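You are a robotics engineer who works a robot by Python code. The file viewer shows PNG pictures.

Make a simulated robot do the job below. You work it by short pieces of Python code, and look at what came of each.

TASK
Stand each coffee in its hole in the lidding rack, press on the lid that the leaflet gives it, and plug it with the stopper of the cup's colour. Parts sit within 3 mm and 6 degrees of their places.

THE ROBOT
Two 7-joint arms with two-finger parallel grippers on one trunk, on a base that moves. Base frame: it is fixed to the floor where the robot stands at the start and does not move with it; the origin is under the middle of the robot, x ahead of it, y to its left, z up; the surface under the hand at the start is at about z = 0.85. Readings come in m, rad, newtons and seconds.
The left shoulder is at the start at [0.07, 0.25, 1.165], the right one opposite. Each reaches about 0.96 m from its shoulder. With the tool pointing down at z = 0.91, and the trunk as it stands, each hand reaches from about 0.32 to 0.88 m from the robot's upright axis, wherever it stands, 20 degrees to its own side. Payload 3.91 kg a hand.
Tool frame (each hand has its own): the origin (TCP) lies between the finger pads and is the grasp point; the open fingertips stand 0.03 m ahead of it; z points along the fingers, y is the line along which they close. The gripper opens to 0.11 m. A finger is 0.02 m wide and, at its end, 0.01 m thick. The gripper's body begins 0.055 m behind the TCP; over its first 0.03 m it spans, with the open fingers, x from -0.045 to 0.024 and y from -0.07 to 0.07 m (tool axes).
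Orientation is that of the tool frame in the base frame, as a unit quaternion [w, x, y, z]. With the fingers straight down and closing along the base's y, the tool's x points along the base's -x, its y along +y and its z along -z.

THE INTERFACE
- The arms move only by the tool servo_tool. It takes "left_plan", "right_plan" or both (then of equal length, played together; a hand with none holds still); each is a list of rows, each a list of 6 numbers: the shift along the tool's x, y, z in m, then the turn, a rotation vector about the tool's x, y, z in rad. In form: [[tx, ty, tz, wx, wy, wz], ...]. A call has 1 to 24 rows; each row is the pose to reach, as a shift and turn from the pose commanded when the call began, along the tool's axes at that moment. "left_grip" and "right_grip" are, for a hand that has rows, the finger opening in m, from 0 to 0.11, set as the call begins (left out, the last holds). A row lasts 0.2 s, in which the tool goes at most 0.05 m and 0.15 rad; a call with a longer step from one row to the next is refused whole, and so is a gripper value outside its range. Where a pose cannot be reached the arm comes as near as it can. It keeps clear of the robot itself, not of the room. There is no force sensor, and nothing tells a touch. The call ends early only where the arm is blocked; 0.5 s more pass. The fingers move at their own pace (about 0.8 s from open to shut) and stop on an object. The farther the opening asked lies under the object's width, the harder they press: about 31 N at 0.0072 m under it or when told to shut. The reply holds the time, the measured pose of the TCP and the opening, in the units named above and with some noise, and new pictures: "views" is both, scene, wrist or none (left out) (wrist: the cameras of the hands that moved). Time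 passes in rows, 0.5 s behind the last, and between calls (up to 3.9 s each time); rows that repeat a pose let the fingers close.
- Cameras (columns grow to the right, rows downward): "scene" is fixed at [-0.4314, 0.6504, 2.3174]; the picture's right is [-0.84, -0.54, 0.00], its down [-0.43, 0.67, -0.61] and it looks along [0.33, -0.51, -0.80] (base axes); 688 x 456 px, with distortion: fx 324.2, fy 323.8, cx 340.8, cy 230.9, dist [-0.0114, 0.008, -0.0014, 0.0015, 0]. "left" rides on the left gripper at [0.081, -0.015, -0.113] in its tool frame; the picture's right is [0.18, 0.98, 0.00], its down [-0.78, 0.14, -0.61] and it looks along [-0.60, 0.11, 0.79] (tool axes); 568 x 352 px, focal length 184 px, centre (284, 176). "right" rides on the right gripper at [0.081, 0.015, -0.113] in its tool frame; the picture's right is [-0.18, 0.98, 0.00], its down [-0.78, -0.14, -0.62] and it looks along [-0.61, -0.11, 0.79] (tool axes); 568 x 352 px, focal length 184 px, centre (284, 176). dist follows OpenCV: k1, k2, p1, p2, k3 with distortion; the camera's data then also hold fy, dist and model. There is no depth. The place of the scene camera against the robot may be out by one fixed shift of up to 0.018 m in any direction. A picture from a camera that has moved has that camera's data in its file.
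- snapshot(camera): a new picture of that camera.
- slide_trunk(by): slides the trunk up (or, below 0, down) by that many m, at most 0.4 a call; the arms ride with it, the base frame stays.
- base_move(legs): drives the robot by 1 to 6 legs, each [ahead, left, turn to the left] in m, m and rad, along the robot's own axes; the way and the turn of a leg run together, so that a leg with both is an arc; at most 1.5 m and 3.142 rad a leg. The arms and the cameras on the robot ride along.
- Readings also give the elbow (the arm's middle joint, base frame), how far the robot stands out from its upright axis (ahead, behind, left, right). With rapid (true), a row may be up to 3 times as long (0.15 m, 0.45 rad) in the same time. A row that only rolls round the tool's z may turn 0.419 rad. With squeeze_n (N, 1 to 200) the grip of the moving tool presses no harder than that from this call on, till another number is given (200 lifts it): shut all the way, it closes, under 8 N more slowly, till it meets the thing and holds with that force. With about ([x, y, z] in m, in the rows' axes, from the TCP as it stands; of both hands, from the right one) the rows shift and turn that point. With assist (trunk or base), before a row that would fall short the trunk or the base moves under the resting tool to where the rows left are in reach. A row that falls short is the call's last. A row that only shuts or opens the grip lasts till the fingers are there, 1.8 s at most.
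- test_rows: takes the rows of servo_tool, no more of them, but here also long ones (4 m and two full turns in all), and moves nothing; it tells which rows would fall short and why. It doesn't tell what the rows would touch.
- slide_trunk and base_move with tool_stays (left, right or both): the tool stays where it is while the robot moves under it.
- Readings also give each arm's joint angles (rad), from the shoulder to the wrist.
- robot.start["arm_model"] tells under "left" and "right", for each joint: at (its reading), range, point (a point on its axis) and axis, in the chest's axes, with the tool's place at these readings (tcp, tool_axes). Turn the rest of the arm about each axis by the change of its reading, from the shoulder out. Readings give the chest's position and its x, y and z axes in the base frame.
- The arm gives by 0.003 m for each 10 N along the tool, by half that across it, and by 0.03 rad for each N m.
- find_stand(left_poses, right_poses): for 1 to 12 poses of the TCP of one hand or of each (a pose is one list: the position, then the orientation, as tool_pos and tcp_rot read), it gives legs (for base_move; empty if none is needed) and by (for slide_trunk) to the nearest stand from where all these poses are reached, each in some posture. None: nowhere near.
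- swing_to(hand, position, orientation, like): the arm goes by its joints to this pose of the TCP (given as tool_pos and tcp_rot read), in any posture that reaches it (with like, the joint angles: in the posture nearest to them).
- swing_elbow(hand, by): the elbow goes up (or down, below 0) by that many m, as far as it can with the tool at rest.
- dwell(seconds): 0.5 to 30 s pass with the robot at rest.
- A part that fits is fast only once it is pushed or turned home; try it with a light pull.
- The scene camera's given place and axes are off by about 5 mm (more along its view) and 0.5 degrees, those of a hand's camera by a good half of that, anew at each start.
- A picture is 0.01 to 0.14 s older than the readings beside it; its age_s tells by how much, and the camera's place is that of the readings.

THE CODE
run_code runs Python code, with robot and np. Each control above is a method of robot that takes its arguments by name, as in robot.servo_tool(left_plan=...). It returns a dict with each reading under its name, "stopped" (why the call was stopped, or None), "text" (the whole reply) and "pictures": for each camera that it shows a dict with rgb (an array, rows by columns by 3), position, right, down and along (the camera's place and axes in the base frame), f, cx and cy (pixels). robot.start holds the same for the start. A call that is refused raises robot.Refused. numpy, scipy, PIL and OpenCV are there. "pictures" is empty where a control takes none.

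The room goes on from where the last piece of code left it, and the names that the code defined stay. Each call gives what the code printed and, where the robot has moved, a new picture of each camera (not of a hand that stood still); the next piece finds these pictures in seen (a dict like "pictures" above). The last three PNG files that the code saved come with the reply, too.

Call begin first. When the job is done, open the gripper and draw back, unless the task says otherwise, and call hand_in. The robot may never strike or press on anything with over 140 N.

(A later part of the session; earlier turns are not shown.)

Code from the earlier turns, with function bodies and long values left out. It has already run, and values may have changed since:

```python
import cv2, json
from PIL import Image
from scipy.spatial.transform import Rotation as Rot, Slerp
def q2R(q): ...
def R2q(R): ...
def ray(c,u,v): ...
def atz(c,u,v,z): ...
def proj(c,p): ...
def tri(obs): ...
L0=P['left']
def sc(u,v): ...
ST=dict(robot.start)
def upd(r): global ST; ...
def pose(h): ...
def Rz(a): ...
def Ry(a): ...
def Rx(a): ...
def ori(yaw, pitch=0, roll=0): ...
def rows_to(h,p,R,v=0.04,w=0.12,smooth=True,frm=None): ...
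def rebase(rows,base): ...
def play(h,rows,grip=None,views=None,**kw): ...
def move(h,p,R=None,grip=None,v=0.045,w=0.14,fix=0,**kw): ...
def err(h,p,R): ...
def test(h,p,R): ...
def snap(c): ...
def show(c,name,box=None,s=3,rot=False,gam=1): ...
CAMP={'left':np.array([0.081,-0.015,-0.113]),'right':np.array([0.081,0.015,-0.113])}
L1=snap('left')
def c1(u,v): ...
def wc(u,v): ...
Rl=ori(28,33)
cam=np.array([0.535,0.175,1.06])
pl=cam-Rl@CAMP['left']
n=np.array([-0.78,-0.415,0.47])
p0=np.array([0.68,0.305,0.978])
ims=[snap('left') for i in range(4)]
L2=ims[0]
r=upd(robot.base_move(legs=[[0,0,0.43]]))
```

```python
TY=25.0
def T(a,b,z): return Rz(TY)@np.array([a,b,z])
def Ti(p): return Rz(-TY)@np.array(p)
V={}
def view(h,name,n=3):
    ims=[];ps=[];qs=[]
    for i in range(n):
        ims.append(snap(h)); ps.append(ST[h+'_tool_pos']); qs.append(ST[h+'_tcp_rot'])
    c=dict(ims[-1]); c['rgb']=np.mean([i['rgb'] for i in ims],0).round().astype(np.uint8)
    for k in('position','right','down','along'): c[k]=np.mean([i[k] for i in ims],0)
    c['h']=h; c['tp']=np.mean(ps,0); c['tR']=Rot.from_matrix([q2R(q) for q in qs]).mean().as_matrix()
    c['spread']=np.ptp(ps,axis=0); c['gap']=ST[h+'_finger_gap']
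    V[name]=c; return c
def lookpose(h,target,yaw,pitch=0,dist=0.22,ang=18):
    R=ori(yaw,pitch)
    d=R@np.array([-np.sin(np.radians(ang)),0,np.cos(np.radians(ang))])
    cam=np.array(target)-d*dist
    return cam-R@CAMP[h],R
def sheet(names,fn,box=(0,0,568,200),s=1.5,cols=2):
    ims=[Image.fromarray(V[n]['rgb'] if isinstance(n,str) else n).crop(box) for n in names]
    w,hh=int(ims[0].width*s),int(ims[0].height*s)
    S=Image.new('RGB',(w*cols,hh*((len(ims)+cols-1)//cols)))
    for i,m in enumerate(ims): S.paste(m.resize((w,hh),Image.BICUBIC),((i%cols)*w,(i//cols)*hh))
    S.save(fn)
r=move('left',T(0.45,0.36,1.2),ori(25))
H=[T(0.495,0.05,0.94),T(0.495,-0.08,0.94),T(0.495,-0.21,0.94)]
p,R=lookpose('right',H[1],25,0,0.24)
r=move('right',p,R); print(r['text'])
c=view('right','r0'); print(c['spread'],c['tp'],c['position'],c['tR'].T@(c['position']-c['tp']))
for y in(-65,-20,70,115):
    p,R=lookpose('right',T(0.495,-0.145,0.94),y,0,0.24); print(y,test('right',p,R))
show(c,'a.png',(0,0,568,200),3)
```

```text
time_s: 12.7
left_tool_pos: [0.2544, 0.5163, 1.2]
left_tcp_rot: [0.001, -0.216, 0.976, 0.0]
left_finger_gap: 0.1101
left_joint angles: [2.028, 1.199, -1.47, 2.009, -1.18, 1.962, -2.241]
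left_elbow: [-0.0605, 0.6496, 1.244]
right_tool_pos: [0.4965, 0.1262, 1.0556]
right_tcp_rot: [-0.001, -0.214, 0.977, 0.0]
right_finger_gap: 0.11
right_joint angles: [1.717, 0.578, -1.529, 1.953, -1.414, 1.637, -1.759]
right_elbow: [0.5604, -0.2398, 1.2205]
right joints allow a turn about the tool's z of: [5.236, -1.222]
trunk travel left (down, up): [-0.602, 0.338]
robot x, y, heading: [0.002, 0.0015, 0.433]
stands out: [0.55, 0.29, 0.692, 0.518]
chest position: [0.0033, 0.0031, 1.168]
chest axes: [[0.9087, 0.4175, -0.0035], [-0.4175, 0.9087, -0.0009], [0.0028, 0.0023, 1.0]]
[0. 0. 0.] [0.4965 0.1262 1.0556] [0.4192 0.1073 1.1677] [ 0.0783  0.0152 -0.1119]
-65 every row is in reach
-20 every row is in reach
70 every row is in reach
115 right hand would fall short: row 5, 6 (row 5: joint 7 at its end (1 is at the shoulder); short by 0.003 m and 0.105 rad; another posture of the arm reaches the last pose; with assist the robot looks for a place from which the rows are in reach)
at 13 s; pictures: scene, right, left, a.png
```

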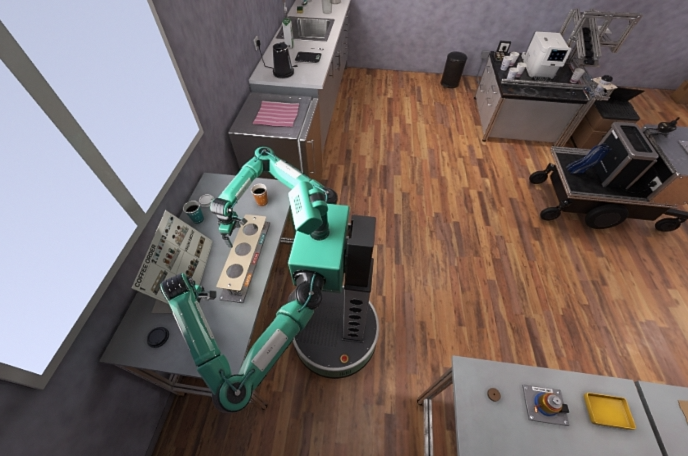

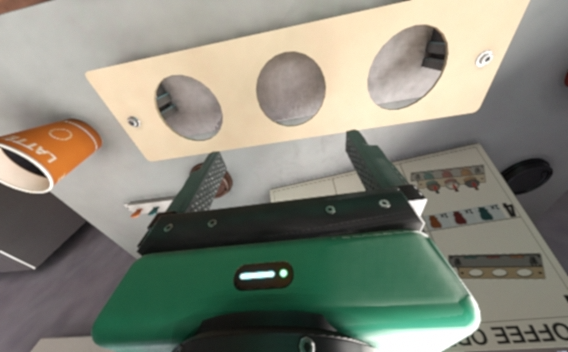

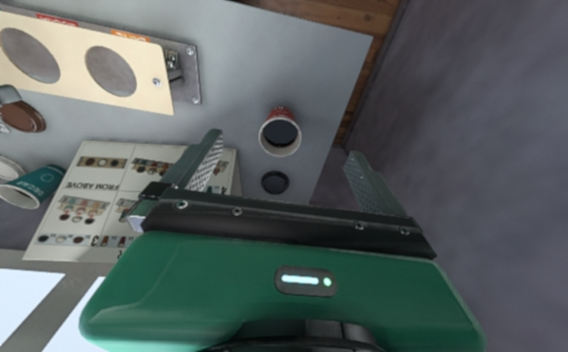

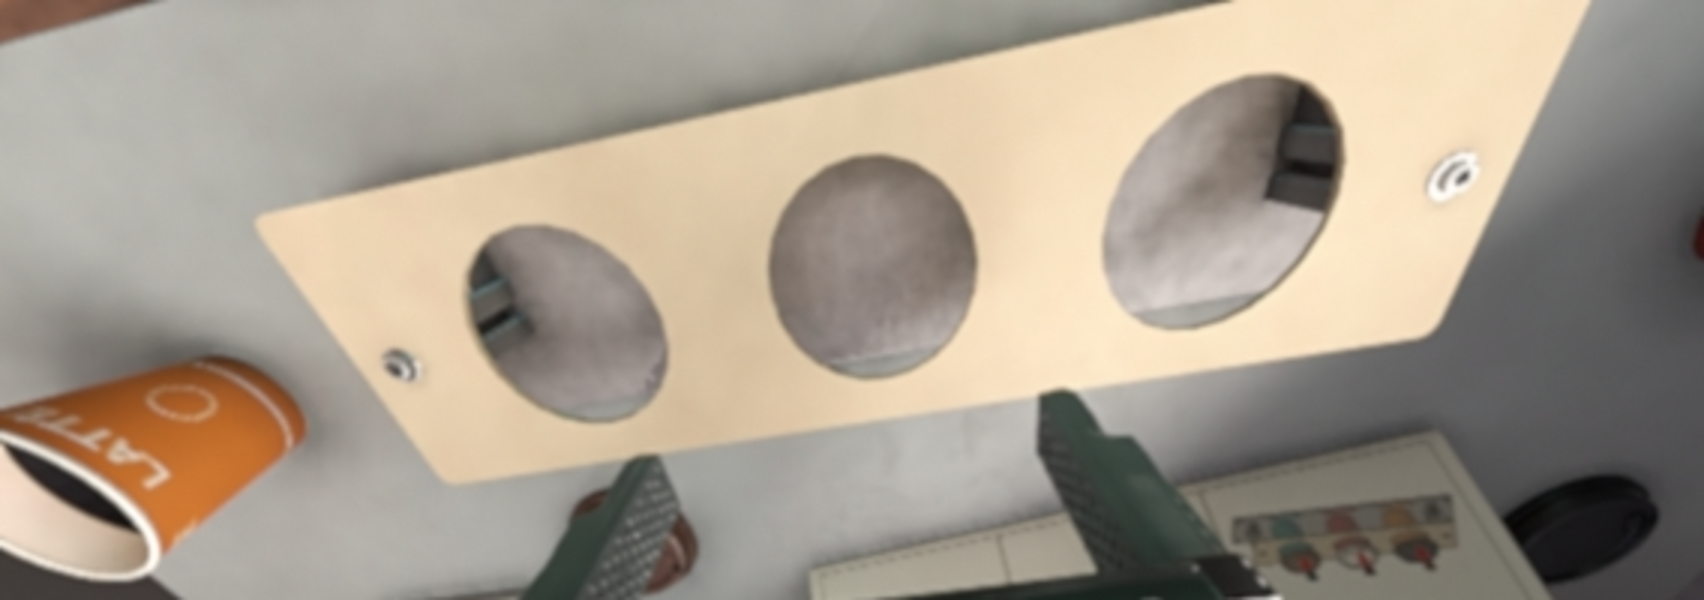

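```python
r=robot.snapshot(camera='right'); print(r.keys(), r['text'])
for i in range(5):
    r=upd(robot.dwell(seconds=0.5)); c=snap('right'); p,R=pose('right')
    print(ST['time_s'],p,ST['right_tcp_rot'],c['position'],c['along'],R.T@(c['position']-p),R.T@c['along'],R.T@c['right'])
```

```text
dict_keys(['stopped', 'text', 'taken', 'pictures']) taken
13.2 [0.4971 0.1267 1.0551] [-0.001, -0.214, 0.977, 0.0] [0.4194 0.1068 1.1675] [ 0.5939  0.1507 -0.7903] [ 0.0791  0.0145 -0.1122] [-0.6041 -0.1117  0.7891] [-0.1793  0.9838  0.0022]
13.7 [0.4971 0.1267 1.055 ] [-0.001, -0.214, 0.977, 0.0] [0.4194 0.1068 1.1675] [ 0.5939  0.1506 -0.7904] [ 0.0791  0.0145 -0.1123] [-0.604  -0.1118  0.7892] [-0.1794  0.9838  0.0022]
14.2 [0.4971 0.1267 1.0551] [-0.001, -0.214, 0.977, 0.0] [0.4194 0.1068 1.1675] [ 0.5939  0.1506 -0.7904] [ 0.0791  0.0145 -0.1122] [-0.604  -0.1118  0.7892] [-0.1793  0.9838  0.0022]
14.7 [0.4971 0.1267 1.0551] [-0.001, -0.214, 0.977, 0.0] [0.4194 0.1068 1.1675] [ 0.5939  0.1506 -0.7903] [ 0.0791  0.0145 -0.1122] [-0.604  -0.1118  0.7891] [-0.1793  0.9838  0.0022]
15.2 [0.4971 0.1267 1.0551] [-0.001, -0.214, 0.977, 0.0] [0.4194 0.1068 1.1675] [ 0.5939  0.1506 -0.7903] [ 0.0791  0.0145 -0.1122] [-0.604  -0.1118  0.7891] [-0.1793  0.9838  0.0022]
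at 15 s; pictures: scene
```

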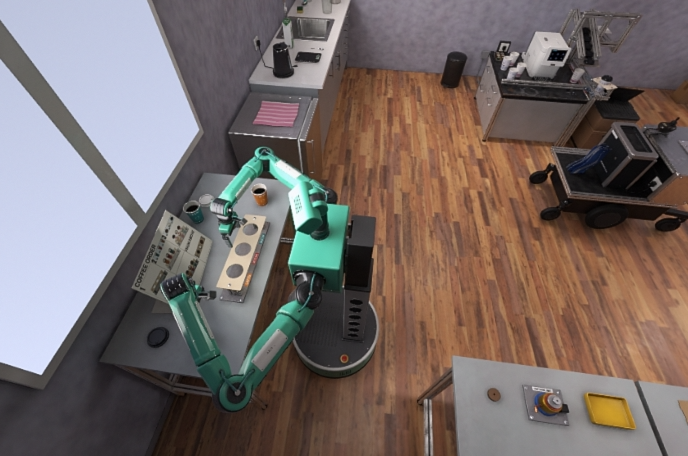

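```python
def view(h,name,n=2,wait=0.5):
    if wait: upd(robot.dwell(seconds=wait))
    ims=[snap(h) for i in range(n)]
    c=dict(ims[-1]); c['rgb']=np.mean([i['rgb'] for i in ims],0).round().astype(np.uint8)
    c['h']=h; c['tp'],c['tR']=pose(h); c['gap']=ST[h+'_finger_gap']; c['joints']=ST[h+'_joint angles']
    V[name]=c; return c
def cit(c): 
    R=c['tR']; return np.r_[R.T@(c['position']-c['tp']),R.T@c['along'],R.T@c['right']]
view('right','r0')
specs=[('r1',T(0.495,-0.145,0.94),75,0,0.24),('r2',T(0.495,-0.145,0.94),25,-15,0.22),('r3',T(0.495,-0.145,0.94),-20,0,0.21),('r4',T(0.495,-0.145,0.94),-65,0,0.24),('r5',T(0.495,-0.145,0.94),-110,0,0.24),('r6',T(0.495,-0.145,0.94),-30,0,0.33),('r7',T(0.495,-0.145,0.94),25,20,0.24)]
for n,t,y,pi,d in specs:
    p,R=lookpose('right',t,y,pi,d)
    s=test('right',p,R)
    if 'every' not in s: print(n,s); continue
    r=move('right',p,R); c=view('right',n); print(n,Ti(p),err('right',p,R),cit(c))
sheet([n for n in ['r0']+[s[0] for s in specs] if n in V],'a.png')
```

```text
r1 [ 0.5109 -0.1494  1.0553] [-0.0008 -0.0022  0.     -0.0012  0.0016  0.0064] [ 0.0791  0.0157 -0.1122 -0.6061 -0.1109  0.7875 -0.177   0.9843  0.0024]
r2 [ 0.5325 -0.16    1.0296] [ 0.0014  0.0027  0.0016  0.0012 -0.005  -0.0035] [ 0.0807  0.0157 -0.1122 -0.6036 -0.1114  0.7894 -0.1795  0.9838  0.0016]
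r3 [ 0.4958 -0.167   1.0267] [-0.0001 -0.0026 -0.0012 -0.002   0.0003  0.0033] [ 0.0803  0.0154 -0.1125 -0.6043 -0.11    0.7891 -0.1794  0.9837 -0.0004]
r4 [ 0.48   -0.1518  1.0553] [-0.0007  0.0003  0.0003  0.0011  0.0017 -0.0033] [ 0.0821  0.0148 -0.1118 -0.6057 -0.1098  0.7881 -0.178   0.9841  0.0002]
r5 [ 0.4796 -0.1392  1.0553] [-0.0017  0.0006 -0.0005 -0.0039  0.0021  0.0009] [ 0.0818  0.0159 -0.1111 -0.6055 -0.1093  0.7883 -0.1798  0.9837 -0.0017]
r6 [ 0.4707 -0.1364  1.1408] [ 0.0014 -0.0013  0.0012  0.0053 -0.0035 -0.0022] [ 0.0818  0.0164 -0.1112 -0.6044 -0.1098  0.7889 -0.1773  0.9841  0.0012]
r7 [ 0.462  -0.16    1.0506] [-0.0011  0.0001 -0.0014 -0.0031 -0.0018  0.0013] [ 0.0795  0.0151 -0.1122 -0.6028 -0.1112  0.7901 -0.1814  0.9835 -0.    ]
at 37 s; pictures: scene, right, a.png
```

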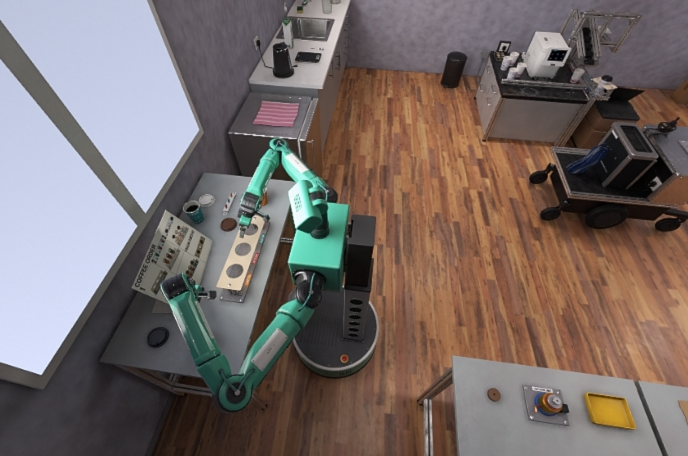

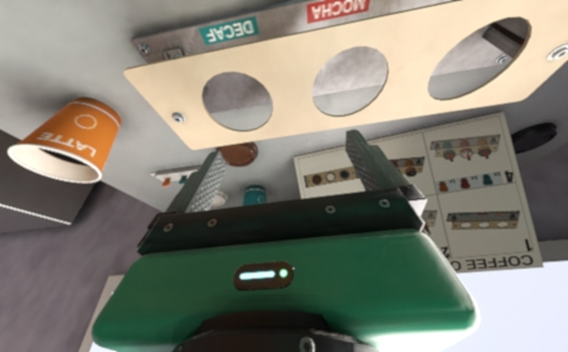

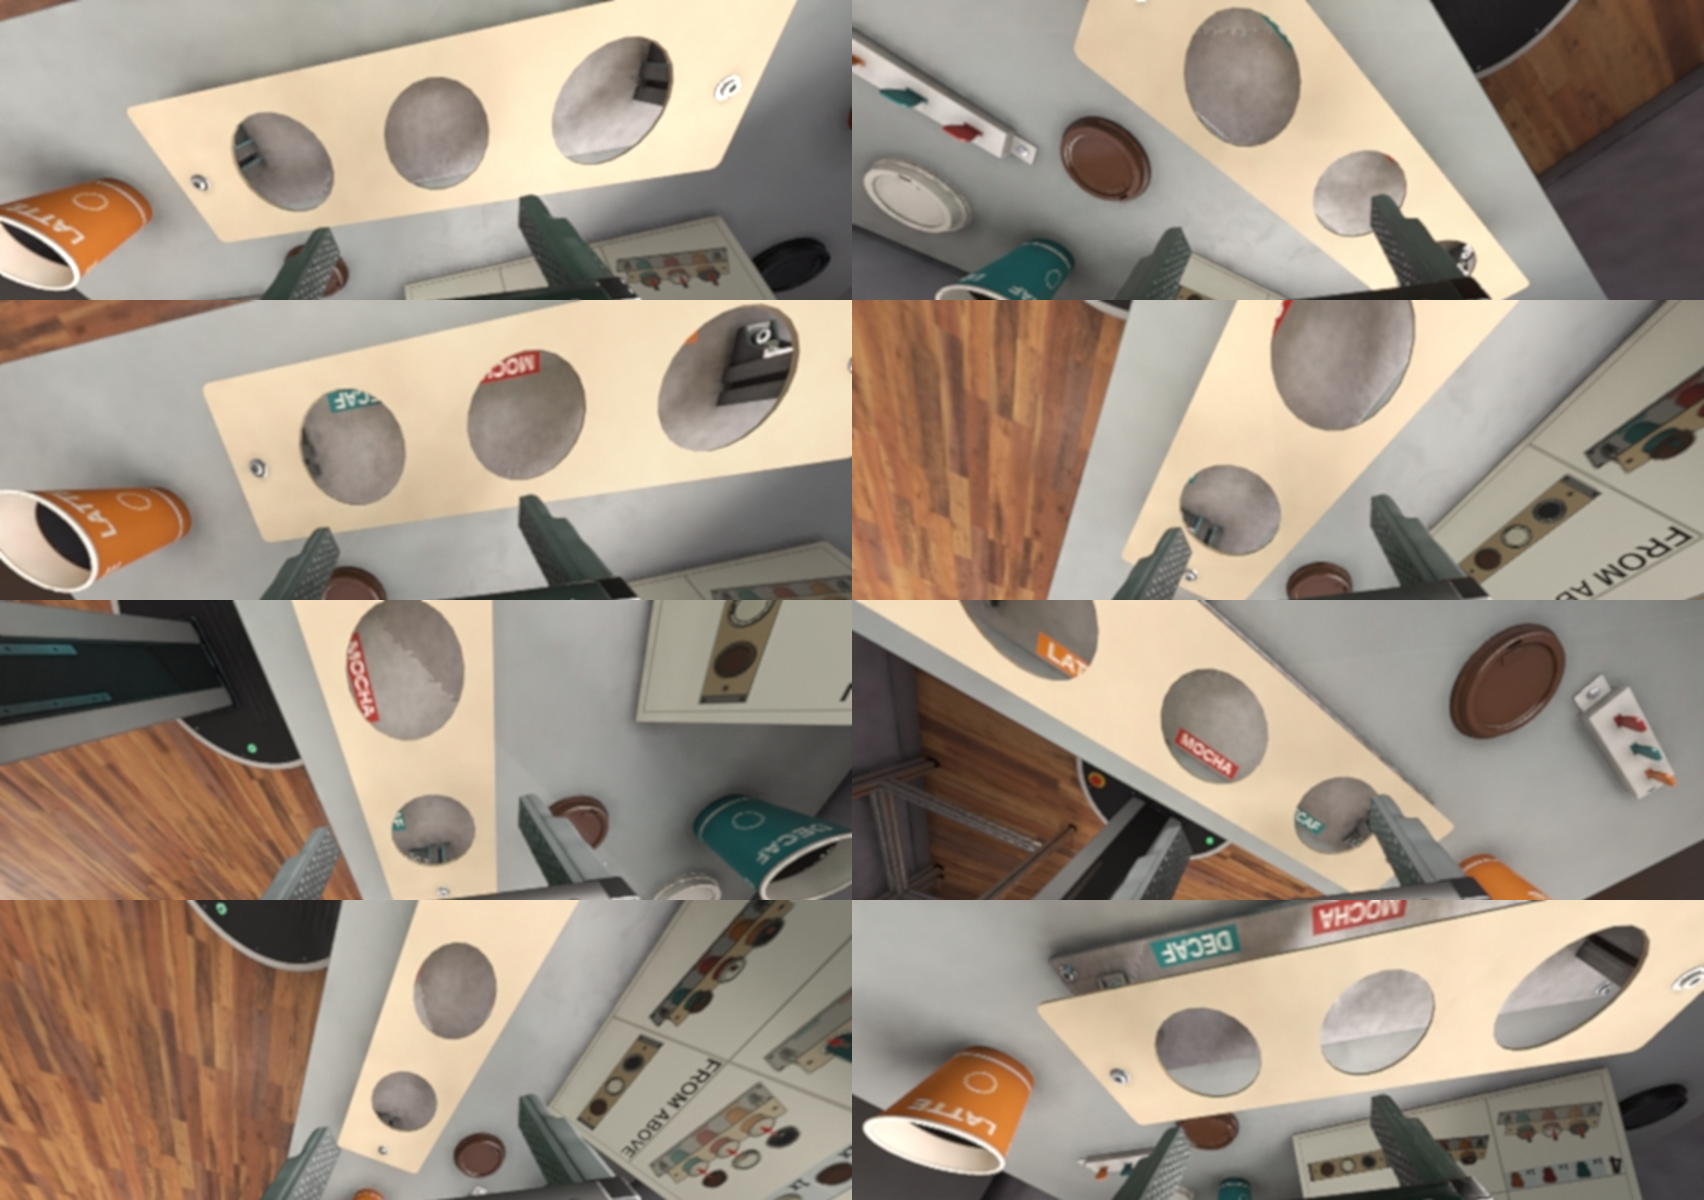

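```python
from scipy.optimize import least_squares
from scipy.ndimage import map_coordinates, gaussian_filter1d
CAL={'left':np.zeros(8),'right':np.zeros(8)}
def cc(c,cal=None):
    if 'dist' in c: return c
    if cal is None: cal=CAL[c['h']]
    M=np.array([c['right'],c['down'],c['along']]).T
    U,_,Vt=np.linalg.svd(M); M=U@Vt
    M2=M@Rot.from_rotvec(cal[3:6]).as_matrix()
    d=dict(c); d['position']=c['position']+M@cal[:3]; d['right'],d['down'],d['along']=M2.T
    d['f']=c['f']*(1+cal[6]); d['cx']=c['cx']-0.5; d['cy']=c['cy']-0.5
    return d
def circ(ctr,r,n=72,th=None):
    if th is None: th=np.arange(n)*2*np.pi/n
    return np.array(ctr)+r*np.c_[np.cos(th),np.sin(th),0*th]
def edges(img,uv,nrm,w=5,sign=1,thr=6):
    s=np.arange(-w,w+0.01,0.25); out=[];ok=[]
    for p,n in zip(uv,nrm):
        q=p+s[:,None]*n
        if q[:,0].min()<1 or q[:,0].max()>img.shape[1]-2 or q[:,1].min()<1 or q[:,1].max()>img.shape[0]-2: out.append(p);ok.append(False);continue
        pr=map_coordinates(img,[q[:,1],q[:,0]],order=1)
        g=gaussian_filter1d(pr,2,order=1,mode='nearest')*4
        g=np.abs(g) if sign==0 else g*sign
        i=int(np.argmax(g))
        if i in(0,len(s)-1) or g[i]<thr: out.append(p);ok.append(False);continue
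        d=0.5*(g[i-1]-g[i+1])/(g[i-1]-2*g[i]+g[i+1]-1e-9)
        out.append(p+(s[i]+d*0.25)*n);ok.append(True)
    return np.array(out),np.array(ok)
def circ_edges(c,img,ctr,r,th=None,**kw):
    if th is None: th=np.arange(72)*2*np.pi/72
    uv=proj(c,circ(ctr,r,th=th)); t=proj(c,circ(ctr,r,th=th+0.01))-uv
    n=np.c_[t[:,1],-t[:,0]]; n/=np.linalg.norm(n,axis=1)[:,None]
    o=proj(c,circ(ctr,r*1.02,th=th))-uv; n*=np.sign((n*o).sum(1))[:,None]
    e,ok=edges(img,uv,n,**kw)
    if 'h' in c: ok&=~inmask(c,e)
    return e[ok]
def inmask(c,e):
    m=GM[c['h']]; i=np.clip(e.round().astype(int),0,[567,351]); return m[i[:,1],i[:,0]]>0
GM={}
m=np.zeros((352,568),np.uint8); cv2.fillPoly(m,[np.array([(100,352),(90,300),(135,250),(150,208),(168,205),(188,170),(210,147),(226,150),(230,175),(218,203),(358,186),(342,150),(343,127),(362,126),(385,145),(408,180),(430,185),(432,230),(485,310),(485,352)])],1); GM['right']=m
m=np.zeros((352,568),np.uint8); cv2.fillPoly(m,[np.array([(75,352),(75,310),(130,235),(122,210),(145,178),(160,176),(185,143),(207,124),(227,126),(228,150),(215,188),(354,205),(340,170),(345,147),(362,147),(385,172),(410,210),(425,215),(442,258),(492,320),(492,352)])],1); GM['left']=m
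def back(c,uv,z):
    d=((uv[:,0]-c['cx'])/c['f'])[:,None]*c['right']+((uv[:,1]-c['cy'])/c['f'])[:,None]*c['down']+c['along']
    t=(z-c['position'][2])/d[:,2]
    return c['position']+d*t[:,None],t
def circ_res(c,uv,ctr,r):
    # residual in px
    p,t=back(c,uv,ctr[2]); th=np.arctan2(p[:,1]-ctr[1],p[:,0]-ctr[0])
    a=proj(c,circ(ctr,r,th=th)); tt=proj(c,circ(ctr,r,th=th+0.01))-a
    n=np.c_[tt[:,1],-tt[:,0]]; n/=np.linalg.norm(n,axis=1)[:,None]
    return ((uv-a)*n).sum(1)
def overlay(c,curves,fn=None,box=(0,0,568,352),s=3,pts=(),gam=1):
    im=c['rgb']
    if gam!=1: im=(255*(im/255.)**gam).astype(np.uint8)
    im=Image.fromarray(im).crop(box); im=np.array(im.resize((int(im.width*s),int(im.height*s)),Image.BICUBIC))
    cols=[(0,255,0),(255,0,255),(0,160,255),(255,255,0)]
    for k,cu in enumerate(curves):
        for u in proj(c,cu):
            if np.all(np.abs(u)<5000): cv2.circle(im,tuple(((u+0.5-box[:2])*s).astype(int).tolist()),1,cols[k%4],-1)
    for u in pts: cv2.circle(im,tuple(((np.array(u)+0.5-box[:2])*s).astype(int).tolist()),1,(255,0,0),-1)
    if fn: Image.fromarray(im).save(fn)
    return im
def tile(ims,fn,cols=2):
    h=max(i.shape[0] for i in ims);w=max(i.shape[1] for i in ims)
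    S=np.zeros((h*((len(ims)+cols-1)//cols),w*cols,3),np.uint8)
    for k,i in enumerate(ims): S[(k//cols)*h:(k//cols)*h+i.shape[0],(k%cols)*w:(k%cols)*w+i.shape[1]]=i
    Image.fromarray(S).save(fn)
for a,b in [((189,106),(238,101)),((291,89),(351,80)),((407,67),(480,57))]:
    p,e=tri([(cc(V['r0']),*a),(cc(V['r7']),*b)]); print(Ti(p),e)
p,e=tri([(cc(V['r0']),133,122),(cc(V['r7']),178,118),(cc(V['r2']),172,112),(cc(V['r6']),255,167),(cc(V['r4']),296,194)]);print(Ti(p),e)
```

```text
[ 0.4734 -0.2087  0.9356] [array([ 0.1, -0.1]), array([-0.1,  0.2])]
[ 0.4765 -0.0803  0.9344] [array([ 1.1, -1.4]), array([-1.5,  1.4])]
[0.4773 0.048  0.9361] [array([ 1.9, -1.7]), array([-2.8,  1.6])]
[ 0.4768 -0.2849  0.9418] [array([-0. , -0.7]), array([0.6, 0.3]), array([-1.6, -0.2]), array([ 0.1, -0.3]), array([ 0.4, -0.1])]
at 37 s; pictures: none, as the robot has not moved
```

```python
def beige(c):
    im=c['rgb'].astype(float); return im[...,0]+0.5*im[...,1]-0.8*im[...,2]
RV=['r%d'%i for i in range(8)]
HX=np.array([*T(0.477,0.048,0)[:2],*T(0.476,-0.080,0)[:2],*T(0.474,-0.209,0)[:2],0.936,0.040])
def holes(x): return [np.array([x[2*i],x[2*i+1],x[6]]) for i in range(3)]
def fit_rack(names,hx,hands,w=6,fitf=False):
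    obs=[]
    for n in names:
        c=cc(V[n]); img=beige(c)
        for i,hc in enumerate(holes(hx)):
            if (hc-c['position'])@c['along']<0.06: continue
            e=circ_edges(c,img,hc,hx[7],w=w,sign=1,thr=10)
            if len(e)>15: obs.append((n,i,e))
    def unpack(x):
        cal={}
        for k,h in enumerate(hands): cal[h]=np.r_[x[8+7*k:15+7*k],0]
        return cal
    def f(x,parts=False):
        cal=unpack(x); res=[]
        for n,i,e in obs:
            res.append(circ_res(cc(V[n],cal.get(V[n]['h'])),e,holes(x)[i],x[7]))
        if parts: return res
        for h in hands: res+= [cal[h][:3]/0.003, cal[h][3:6]/0.005, [cal[h][6]/(0.01 if fitf else 1e-5)]]
        return np.concatenate(res)
    x0=np.concatenate([hx]+[CAL[h][:7] for h in hands])
    s=least_squares(f,x0,loss='soft_l1',f_scale=0.3,x_scale=0.001)
    for h,v in unpack(s.x).items(): CAL[h]=v
    return s.x[:8],[(o[0],o[1],len(r),round(float(np.median(np.abs(r))),2)) for o,r in zip(obs,f(s.x,True))]
for w in(7,4,3):
    HX,rep=fit_rack(RV,HX,['right'],w)
    print([Ti(h) for h in holes(HX)],HX[7],CAL['right'])
print(rep)
tile([overlay(cc(V[n]),[circ(h,HX[7]) for h in holes(HX)],box=(100,0,500,180),s=2.2) for n in RV],'a.png')
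```

```text
[array([0.4829, 0.043 , 0.9379]), array([ 0.4798, -0.0819,  0.9379]), array([ 0.477 , -0.2071,  0.9379])] 0.03970534671717979 [ 0.0031 -0.0038  0.0031 -0.0045 -0.0113  0.0024 -0.      0.    ]
[array([0.4833, 0.043 , 0.9383]), array([ 0.4799, -0.0819,  0.9383]), array([ 0.477 , -0.207 ,  0.9383])] 0.03971495876980575 [ 0.0031 -0.0037  0.0028 -0.005  -0.0116  0.0033 -0.      0.    ]
[array([0.4833, 0.043 , 0.9383]), array([ 0.4799, -0.0819,  0.9383]), array([ 0.4769, -0.2071,  0.9383])] 0.039723063918986584 [ 0.0031 -0.0036  0.0027 -0.005  -0.0117  0.0033 -0.      0.    ]
[('r0', 0, 72, 0.16), ('r0', 1, 72, 0.21), ('r0', 2, 72, 0.37), ('r1', 0, 18, 0.68), ('r1', 1, 58, 0.21), ('r1', 2, 72, 0.14), ('r2', 0, 67, 0.36), ('r2', 1, 71, 0.75), ('r2', 2, 72, 0.65), ('r3', 1, 49, 0.4), ('r3', 2, 68, 0.39), ('r4', 1, 62, 0.5), ('r4', 2, 72, 0.39), ('r5', 0, 31, 0.44), ('r5', 1, 72, 0.31), ('r5', 2, 57, 0.13), ('r6', 1, 72, 0.2), ('r6', 2, 72, 0.26), ('r7', 0, 72, 0.29), ('r7', 1, 71, 0.39), ('r7', 2, 72, 0.33)]
at 37 s; pictures: a.png
```

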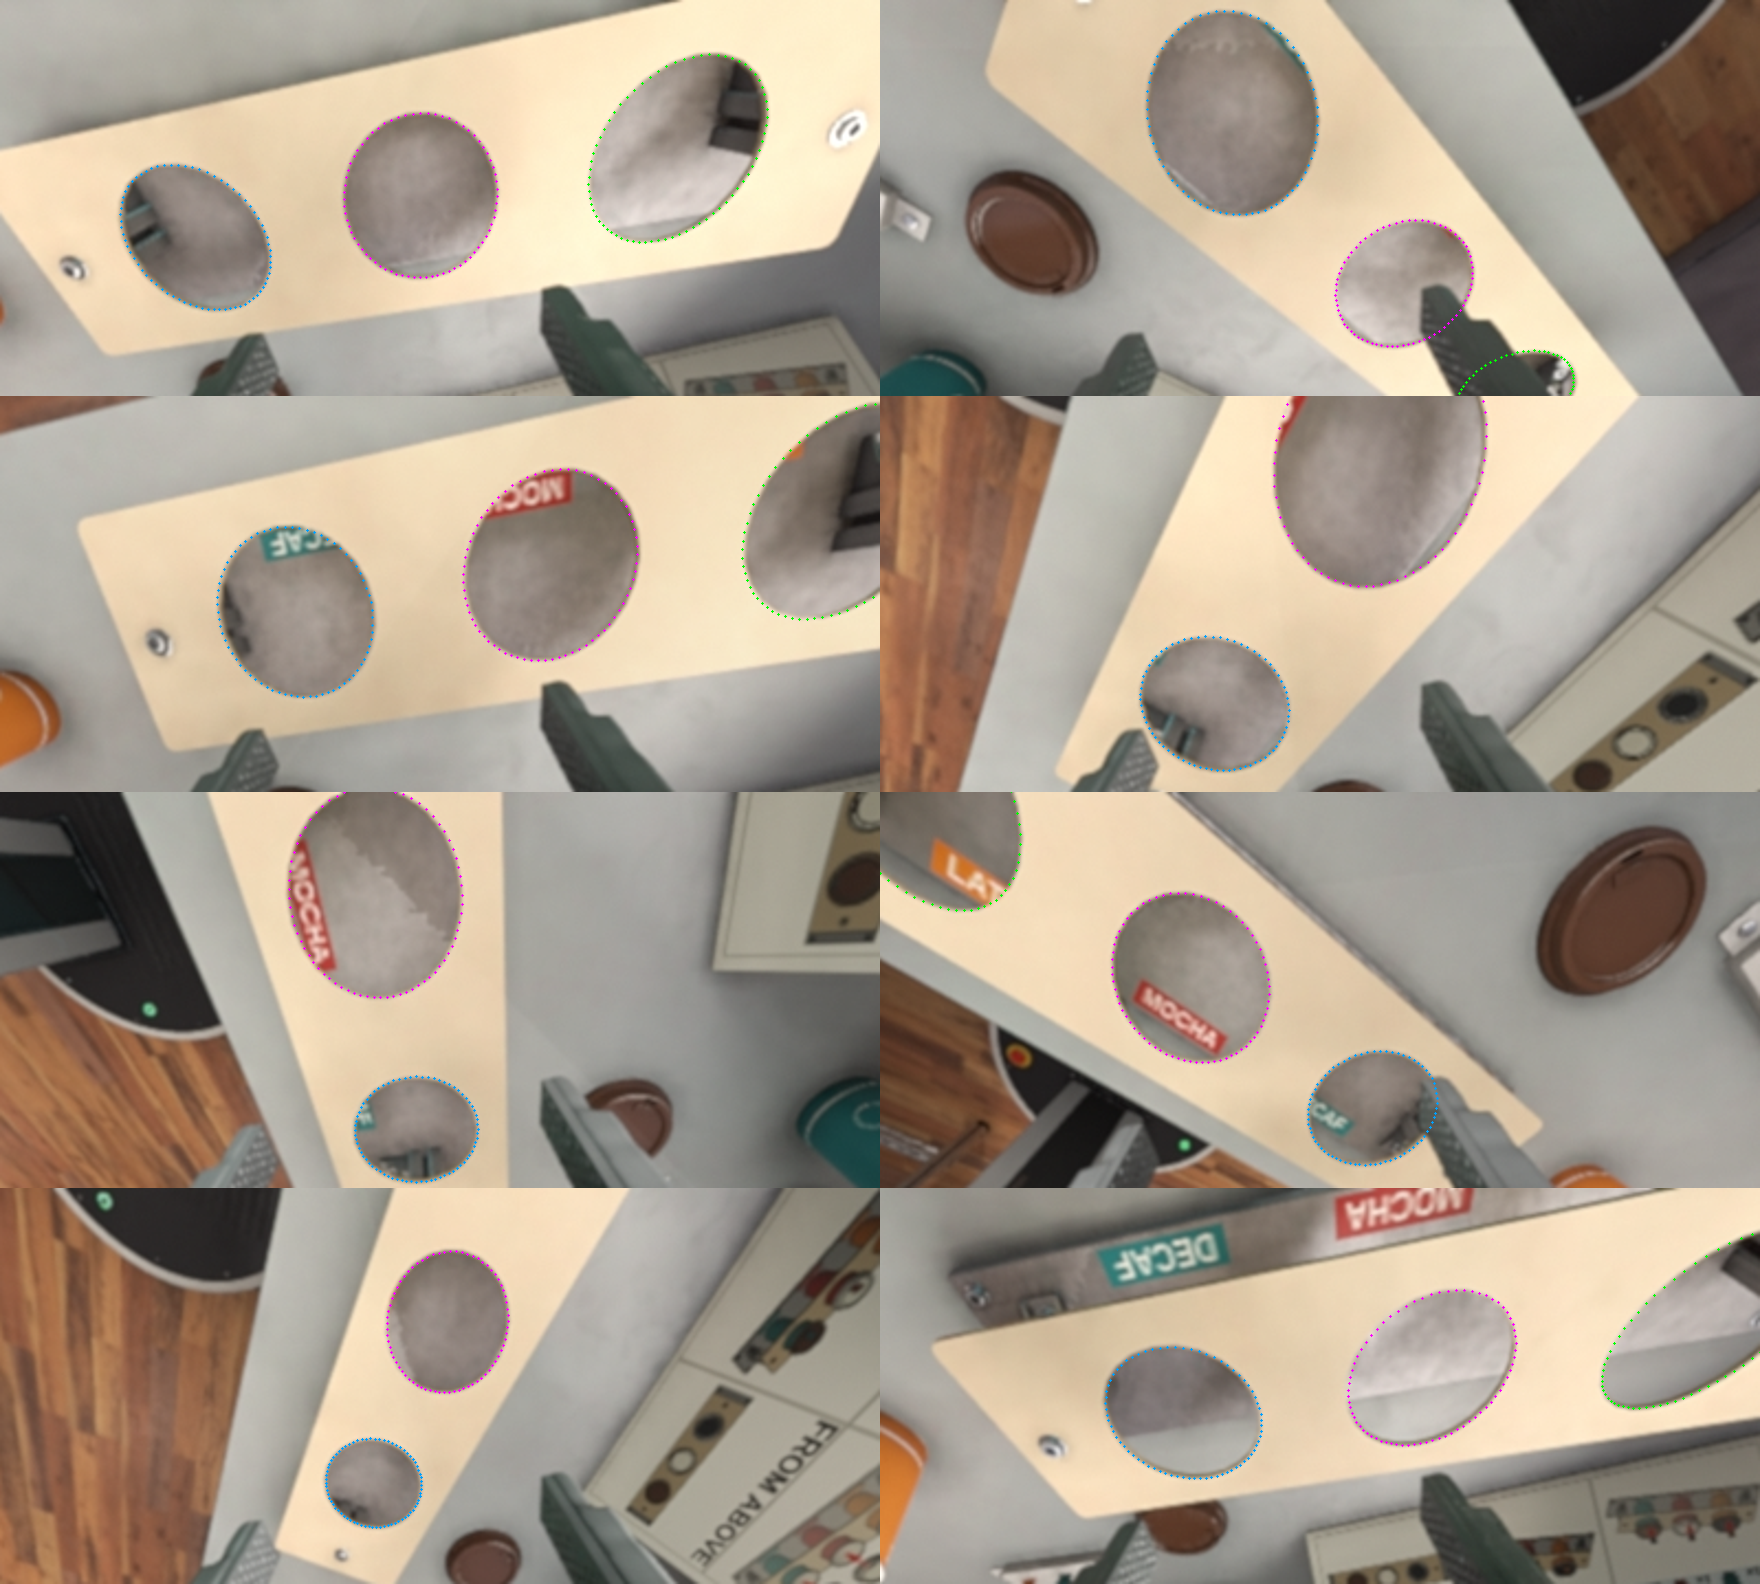

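```python
def mount(h,names):
    P_=np.mean([V[n]['tR'].T@(V[n]['position']-V[n]['tp']) for n in names],0)
    R_=Rot.from_matrix([V[n]['tR'].T@np.array([V[n]['right'],V[n]['down'],V[n]['along']]).T for n in names]).mean().as_matrix()
    return P_,R_
MP,MR=mount('right',RV); print(MP,MR.T)
for n in RV:
    c=dict(V[n]); c['position']=c['tp']+c['tR']@MP; c['right'],c['down'],c['along']=(c['tR']@MR).T; V[n+'t']=c
    print(n,'world diff',Ti(V[n]['position']-c['position'])*1000)
save=CAL['right'].copy()
hx=HX.copy()
for w in(4,3):
    hx,rep=fit_rack([n+'t' for n in RV],hx,['right'],w)
print([Ti(h) for h in holes(hx)],hx[7],CAL['right']); print(rep,np.mean([r[3] for r in rep]))
CAL['right']=save.copy()
hx,rep=fit_rack(RV,HX,['right'],3,True);print([Ti(h) for h in holes(hx)],hx[7],CAL['right']); print(np.mean([r[3] for r in rep]))
CAL['right']=save.copy()
```

```text
[ 0.0805  0.0154 -0.1119] [[-0.179   0.9839  0.0007]
 [-0.7762 -0.1407 -0.6146]
 [-0.6046 -0.1105  0.7888]]
r0 world diff [ 1.4169 -0.9871  0.3236]
r1 world diff [0.7226 1.3156 0.2411]
r2 world diff [-0.0456  0.2754  0.3153]
r3 world diff [ 0.1339 -0.2107  0.5456]
r4 world diff [-0.6028  1.5342 -0.1315]
r5 world diff [ 1.2225  0.5489 -0.8452]
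r6 world diff [ 0.0628  1.533  -0.6779]
r7 world diff [ 0.8514 -0.3127  0.576 ]
[array([0.4804, 0.0466, 0.9367]), array([ 0.4784, -0.0814,  0.9367]), array([ 0.4765, -0.2089,  0.9367])] 0.04048884161402987 [ 0.0008 -0.0021  0.0003  0.0003 -0.0027 -0.0014 -0.      0.    ]
[('r0t', 0, 72, 0.14), ('r0t', 1, 72, 0.21), ('r0t', 2, 72, 0.39), ('r1t', 0, 18, 0.16), ('r1t', 1, 58, 0.32), ('r1t', 2, 72, 0.89), ('r2t', 0, 66, 0.94), ('r2t', 1, 71, 0.8), ('r2t', 2, 72, 0.62), ('r3t', 1, 49, 0.16), ('r3t', 2, 68, 0.16), ('r4t', 1, 61, 0.23), ('r4t', 2, 72, 0.37), ('r5t', 0, 32, 0.45), ('r5t', 1, 72, 0.66), ('r5t', 2, 56, 0.48), ('r6t', 1, 72, 0.36), ('r6t', 2, 72, 0.3), ('r7t', 0, 72, 0.8), ('r7t', 1, 70, 0.3), ('r7t', 2, 72, 0.12)] 0.42190476190476195
[array([0.4833, 0.043 , 0.9383]), array([ 0.4799, -0.0819,  0.9383]), array([ 0.477 , -0.2071,  0.9383])] 0.03972438604642052 [ 0.0031 -0.0037  0.0028 -0.0051 -0.0117  0.0033 -0.0006  0.    ]
0.36047619047619045
at 37 s; pictures: none, as the robot has not moved
```

```python
def line_edges(c,img,A,B,n=40,**kw):
    t=np.linspace(0,1,n)[:,None]; Pp=A+(B-A)*t
    Pp=Pp[(Pp-c['position'])@c['along']>0.06]
    if len(Pp)==0: return np.zeros((0,2))
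    uv=proj(c,Pp); d=proj(c,Pp+(B-A)*0.001)-uv; nn=np.c_[d[:,1],-d[:,0]]; nn/=np.linalg.norm(nn,axis=1)[:,None]
    e,ok=edges(img,uv,nn,**kw); ok&=~inmask(c,e); return e[ok]
def line_res(c,uv,A,B):
    nrm=np.cross(A-c['position'],B-c['position']); l=np.array([c['right'],c['down'],c['along']])@nrm
    return ((uv[:,0]-c['cx'])*l[0]+(uv[:,1]-c['cy'])*l[1]+c['f']*l[2])/np.hypot(l[0],l[1])
# rack model: centre x,y,z, yaw, spacing, radius
def rk(x):
    c=np.array(x[:3]); u=Rz(np.degrees(x[3]))@np.array([0,1.,0]); return [c+u*x[4],c,c-u*x[4]]
def fit2(names,x0,hands,sp=0.0005,sr=0.001,w=3):
    obs=[]
    for n in names:
        c=cc(V[n]); img=beige(c)
        for i,hc in enumerate(rk(x0)):
            if (hc-c['position'])@c['along']<0.06: continue
            e=circ_edges(c,img,hc,x0[5],w=w,sign=1,thr=10)
            if len(e)>15: obs.append((n,i,e))
    k0=6+6*len(hands)
    def f(x,parts=False):
        cal={h:np.r_[x[6+6*k:12+6*k],0,0] for k,h in enumerate(hands)}
        cs={n:cc(V[n],cal[V[n]['h']]+np.r_[x[k0+6*j:k0+6*j+6],0,0]) for j,n in enumerate(names)}
        res=[circ_res(cs[n],e,rk(x)[i],x[5]) for n,i,e in obs]
        if parts: return res,cal
        res=[r*1.0 for r in res]
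        for h in hands: res+=[cal[h][:3]/0.002,cal[h][3:6]/0.004]
        res.append((x[k0:].reshape(-1,6)/np.array([sp]*3+[sr]*3)).ravel())
        return np.concatenate(res)
    s=least_squares(f,np.concatenate([x0]+[CAL[h][:6] for h in hands]+[np.zeros(6*len(names))]),x_scale=0.001)
    res,cal=f(s.x,True)
    return s.x[:6],cal,s.x[k0:].reshape(-1,6),[round(float(np.sqrt(np.mean(r**2))),2) for r in res]
X0=np.r_[holes(HX)[1],np.radians(23.6),0.125,0.0397]
for names in (RV,[n+'t' for n in RV]):
    x,cal,pv,rep=fit2(names,X0,['right'])
    print(Ti(x[:3]),np.degrees(x[3]),x[4:],cal); print(pv*1000); print(rep)
```

```text
[ 0.4792 -0.0814  0.9384] 24.144551869357446 [0.1266 0.0402] {'right': array([ 0.0023, -0.0018,  0.0002, -0.0016, -0.0052, -0.0045,  0.    ,
        0.    ])}
[[ 0.5466 -0.3952 -0.2432  0.5802 -0.0414  0.2185]
 [ 0.005  -0.3766  0.5302  0.3696 -0.4884  0.0858]
 [-0.9515  0.1114  0.1664 -0.0883 -0.8127  0.0041]
 [-0.1883 -0.2877 -0.3146  0.2068 -0.2235 -0.2705]
 [ 0.5239  0.021  -0.1409 -0.3733  0.2959  0.4875]
 [-0.1852  0.3433 -0.3013 -0.2998  0.0679 -0.3873]
 [ 0.0232  0.2217  0.3007 -0.4833 -0.0767  0.0511]
 [ 0.369   0.2477  0.0173 -0.0095  0.9519 -0.4731]]
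[0.17, 0.22, 0.48, 0.54, 0.2, 0.21, 0.2, 0.23, 0.41, 0.33, 0.37, 0.21, 0.38, 0.13, 0.15, 0.36, 0.16, 0.29, 0.2, 0.32, 0.27]
[ 0.4784 -0.0813  0.9367] 24.087684148216958 [0.1279 0.0406] {'right': array([ 0.0016, -0.0019, -0.0008, -0.0008, -0.0054, -0.003 ,  0.    ,
        0.    ])}
[[ 0.0683  0.2918  0.0577 -0.1738 -0.5963 -0.3199]
 [ 0.4987  0.3482  0.6963 -0.33    0.3495 -0.2978]
 [-0.9772 -0.2247  0.1615  0.1171 -1.1442 -0.2368]
 [-0.3915  0.0562 -0.2231 -0.0946 -0.379  -0.3551]
 [-0.1203 -0.1726 -0.2711 -0.1834 -0.1419  0.0827]
 [ 0.8316 -0.1876  0.134  -0.1931  1.0164  0.664 ]
 [ 0.1449 -0.4512 -0.2295  0.5618  0.2244 -0.1069]
 [ 0.0461  0.2227 -0.3763  0.2477  0.3312  0.3844]]
[0.18, 0.22, 0.47, 0.74, 0.2, 0.22, 0.18, 0.22, 0.4, 0.35, 0.37, 0.22, 0.41, 0.17, 0.14, 0.37, 0.14, 0.3, 0.2, 0.32, 0.28]
at 37 s; pictures: none, as the robot has not moved
```

```python
def goview(h,name,t,yaw,pitch=0,dist=0.24,ang=18,zmin=1.03):
    p,R=lookpose(h,t,yaw,pitch,dist,ang)
    assert p[2]>=zmin,p
    s=test(h,p,R)
    if 'every' not in s: print(name,s); return None
    r=move(h,p,R); c=view(h,name); print(name,Ti(p),np.abs(err(h,p,R)).max()); return c
move('right',T(0.48,-0.3,1.12),ori(25))
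OC=T(0.51,-0.485,0.93)
goview('right','o0',OC,25,0,0.25); goview('right','o1',OC,-45,0,0.25); goview('right','o2',OC,25,25,0.26)
move('right',T(0.47,-0.45,1.15),ori(25))
LV=[]
for k,(y,pi,d,b) in enumerate([(25,0,0.24,-0.02),(25,-15,0.22,-0.02),(25,20,0.24,-0.02),(-25,0,0.22,-0.02),(-55,0,0.3,-0.02),(70,0,0.21,-0.02),(115,0,0.24,-0.02),(80,0,0.33,-0.02)]):
    if goview('left','l%d'%k,T(0.48,b,0.94),y,pi,d,zmin=1.02) is not None: LV.append('l%d'%k)
sheet(LV,'a.png'); sheet(['o0','o1','o2'],'b.png')
```

```text
o0 [ 0.5137 -0.5     1.0548] 0.005067483100537501
o1 [ 0.4972 -0.4937  1.0548] 0.0036960679358018196
o2 [ 0.4538 -0.5     1.052 ] 0.007947552866345924
l0 [ 0.4868 -0.005   1.0553] 0.0031145498687579266
l1 [ 0.5175 -0.005   1.0296] 0.0026560376342475763
l2 [ 0.447  -0.005   1.0506] 0.0060909514332449476
l3 [ 0.4999 -0.0203  1.0362] 0.00954338240087249
l4 [ 0.4927 -0.0059  1.1123] 0.004544014328306422
l5 [0.4808 0.002  1.0267] 0.0036542568600754347
l6 [ 0.465  -0.0132  1.0553] 0.0038357969820960124
l7 [ 0.4557 -0.0286  1.1408] 0.0030638596769081657
at 76 s; pictures: scene, right, left, a.png, b.png
```

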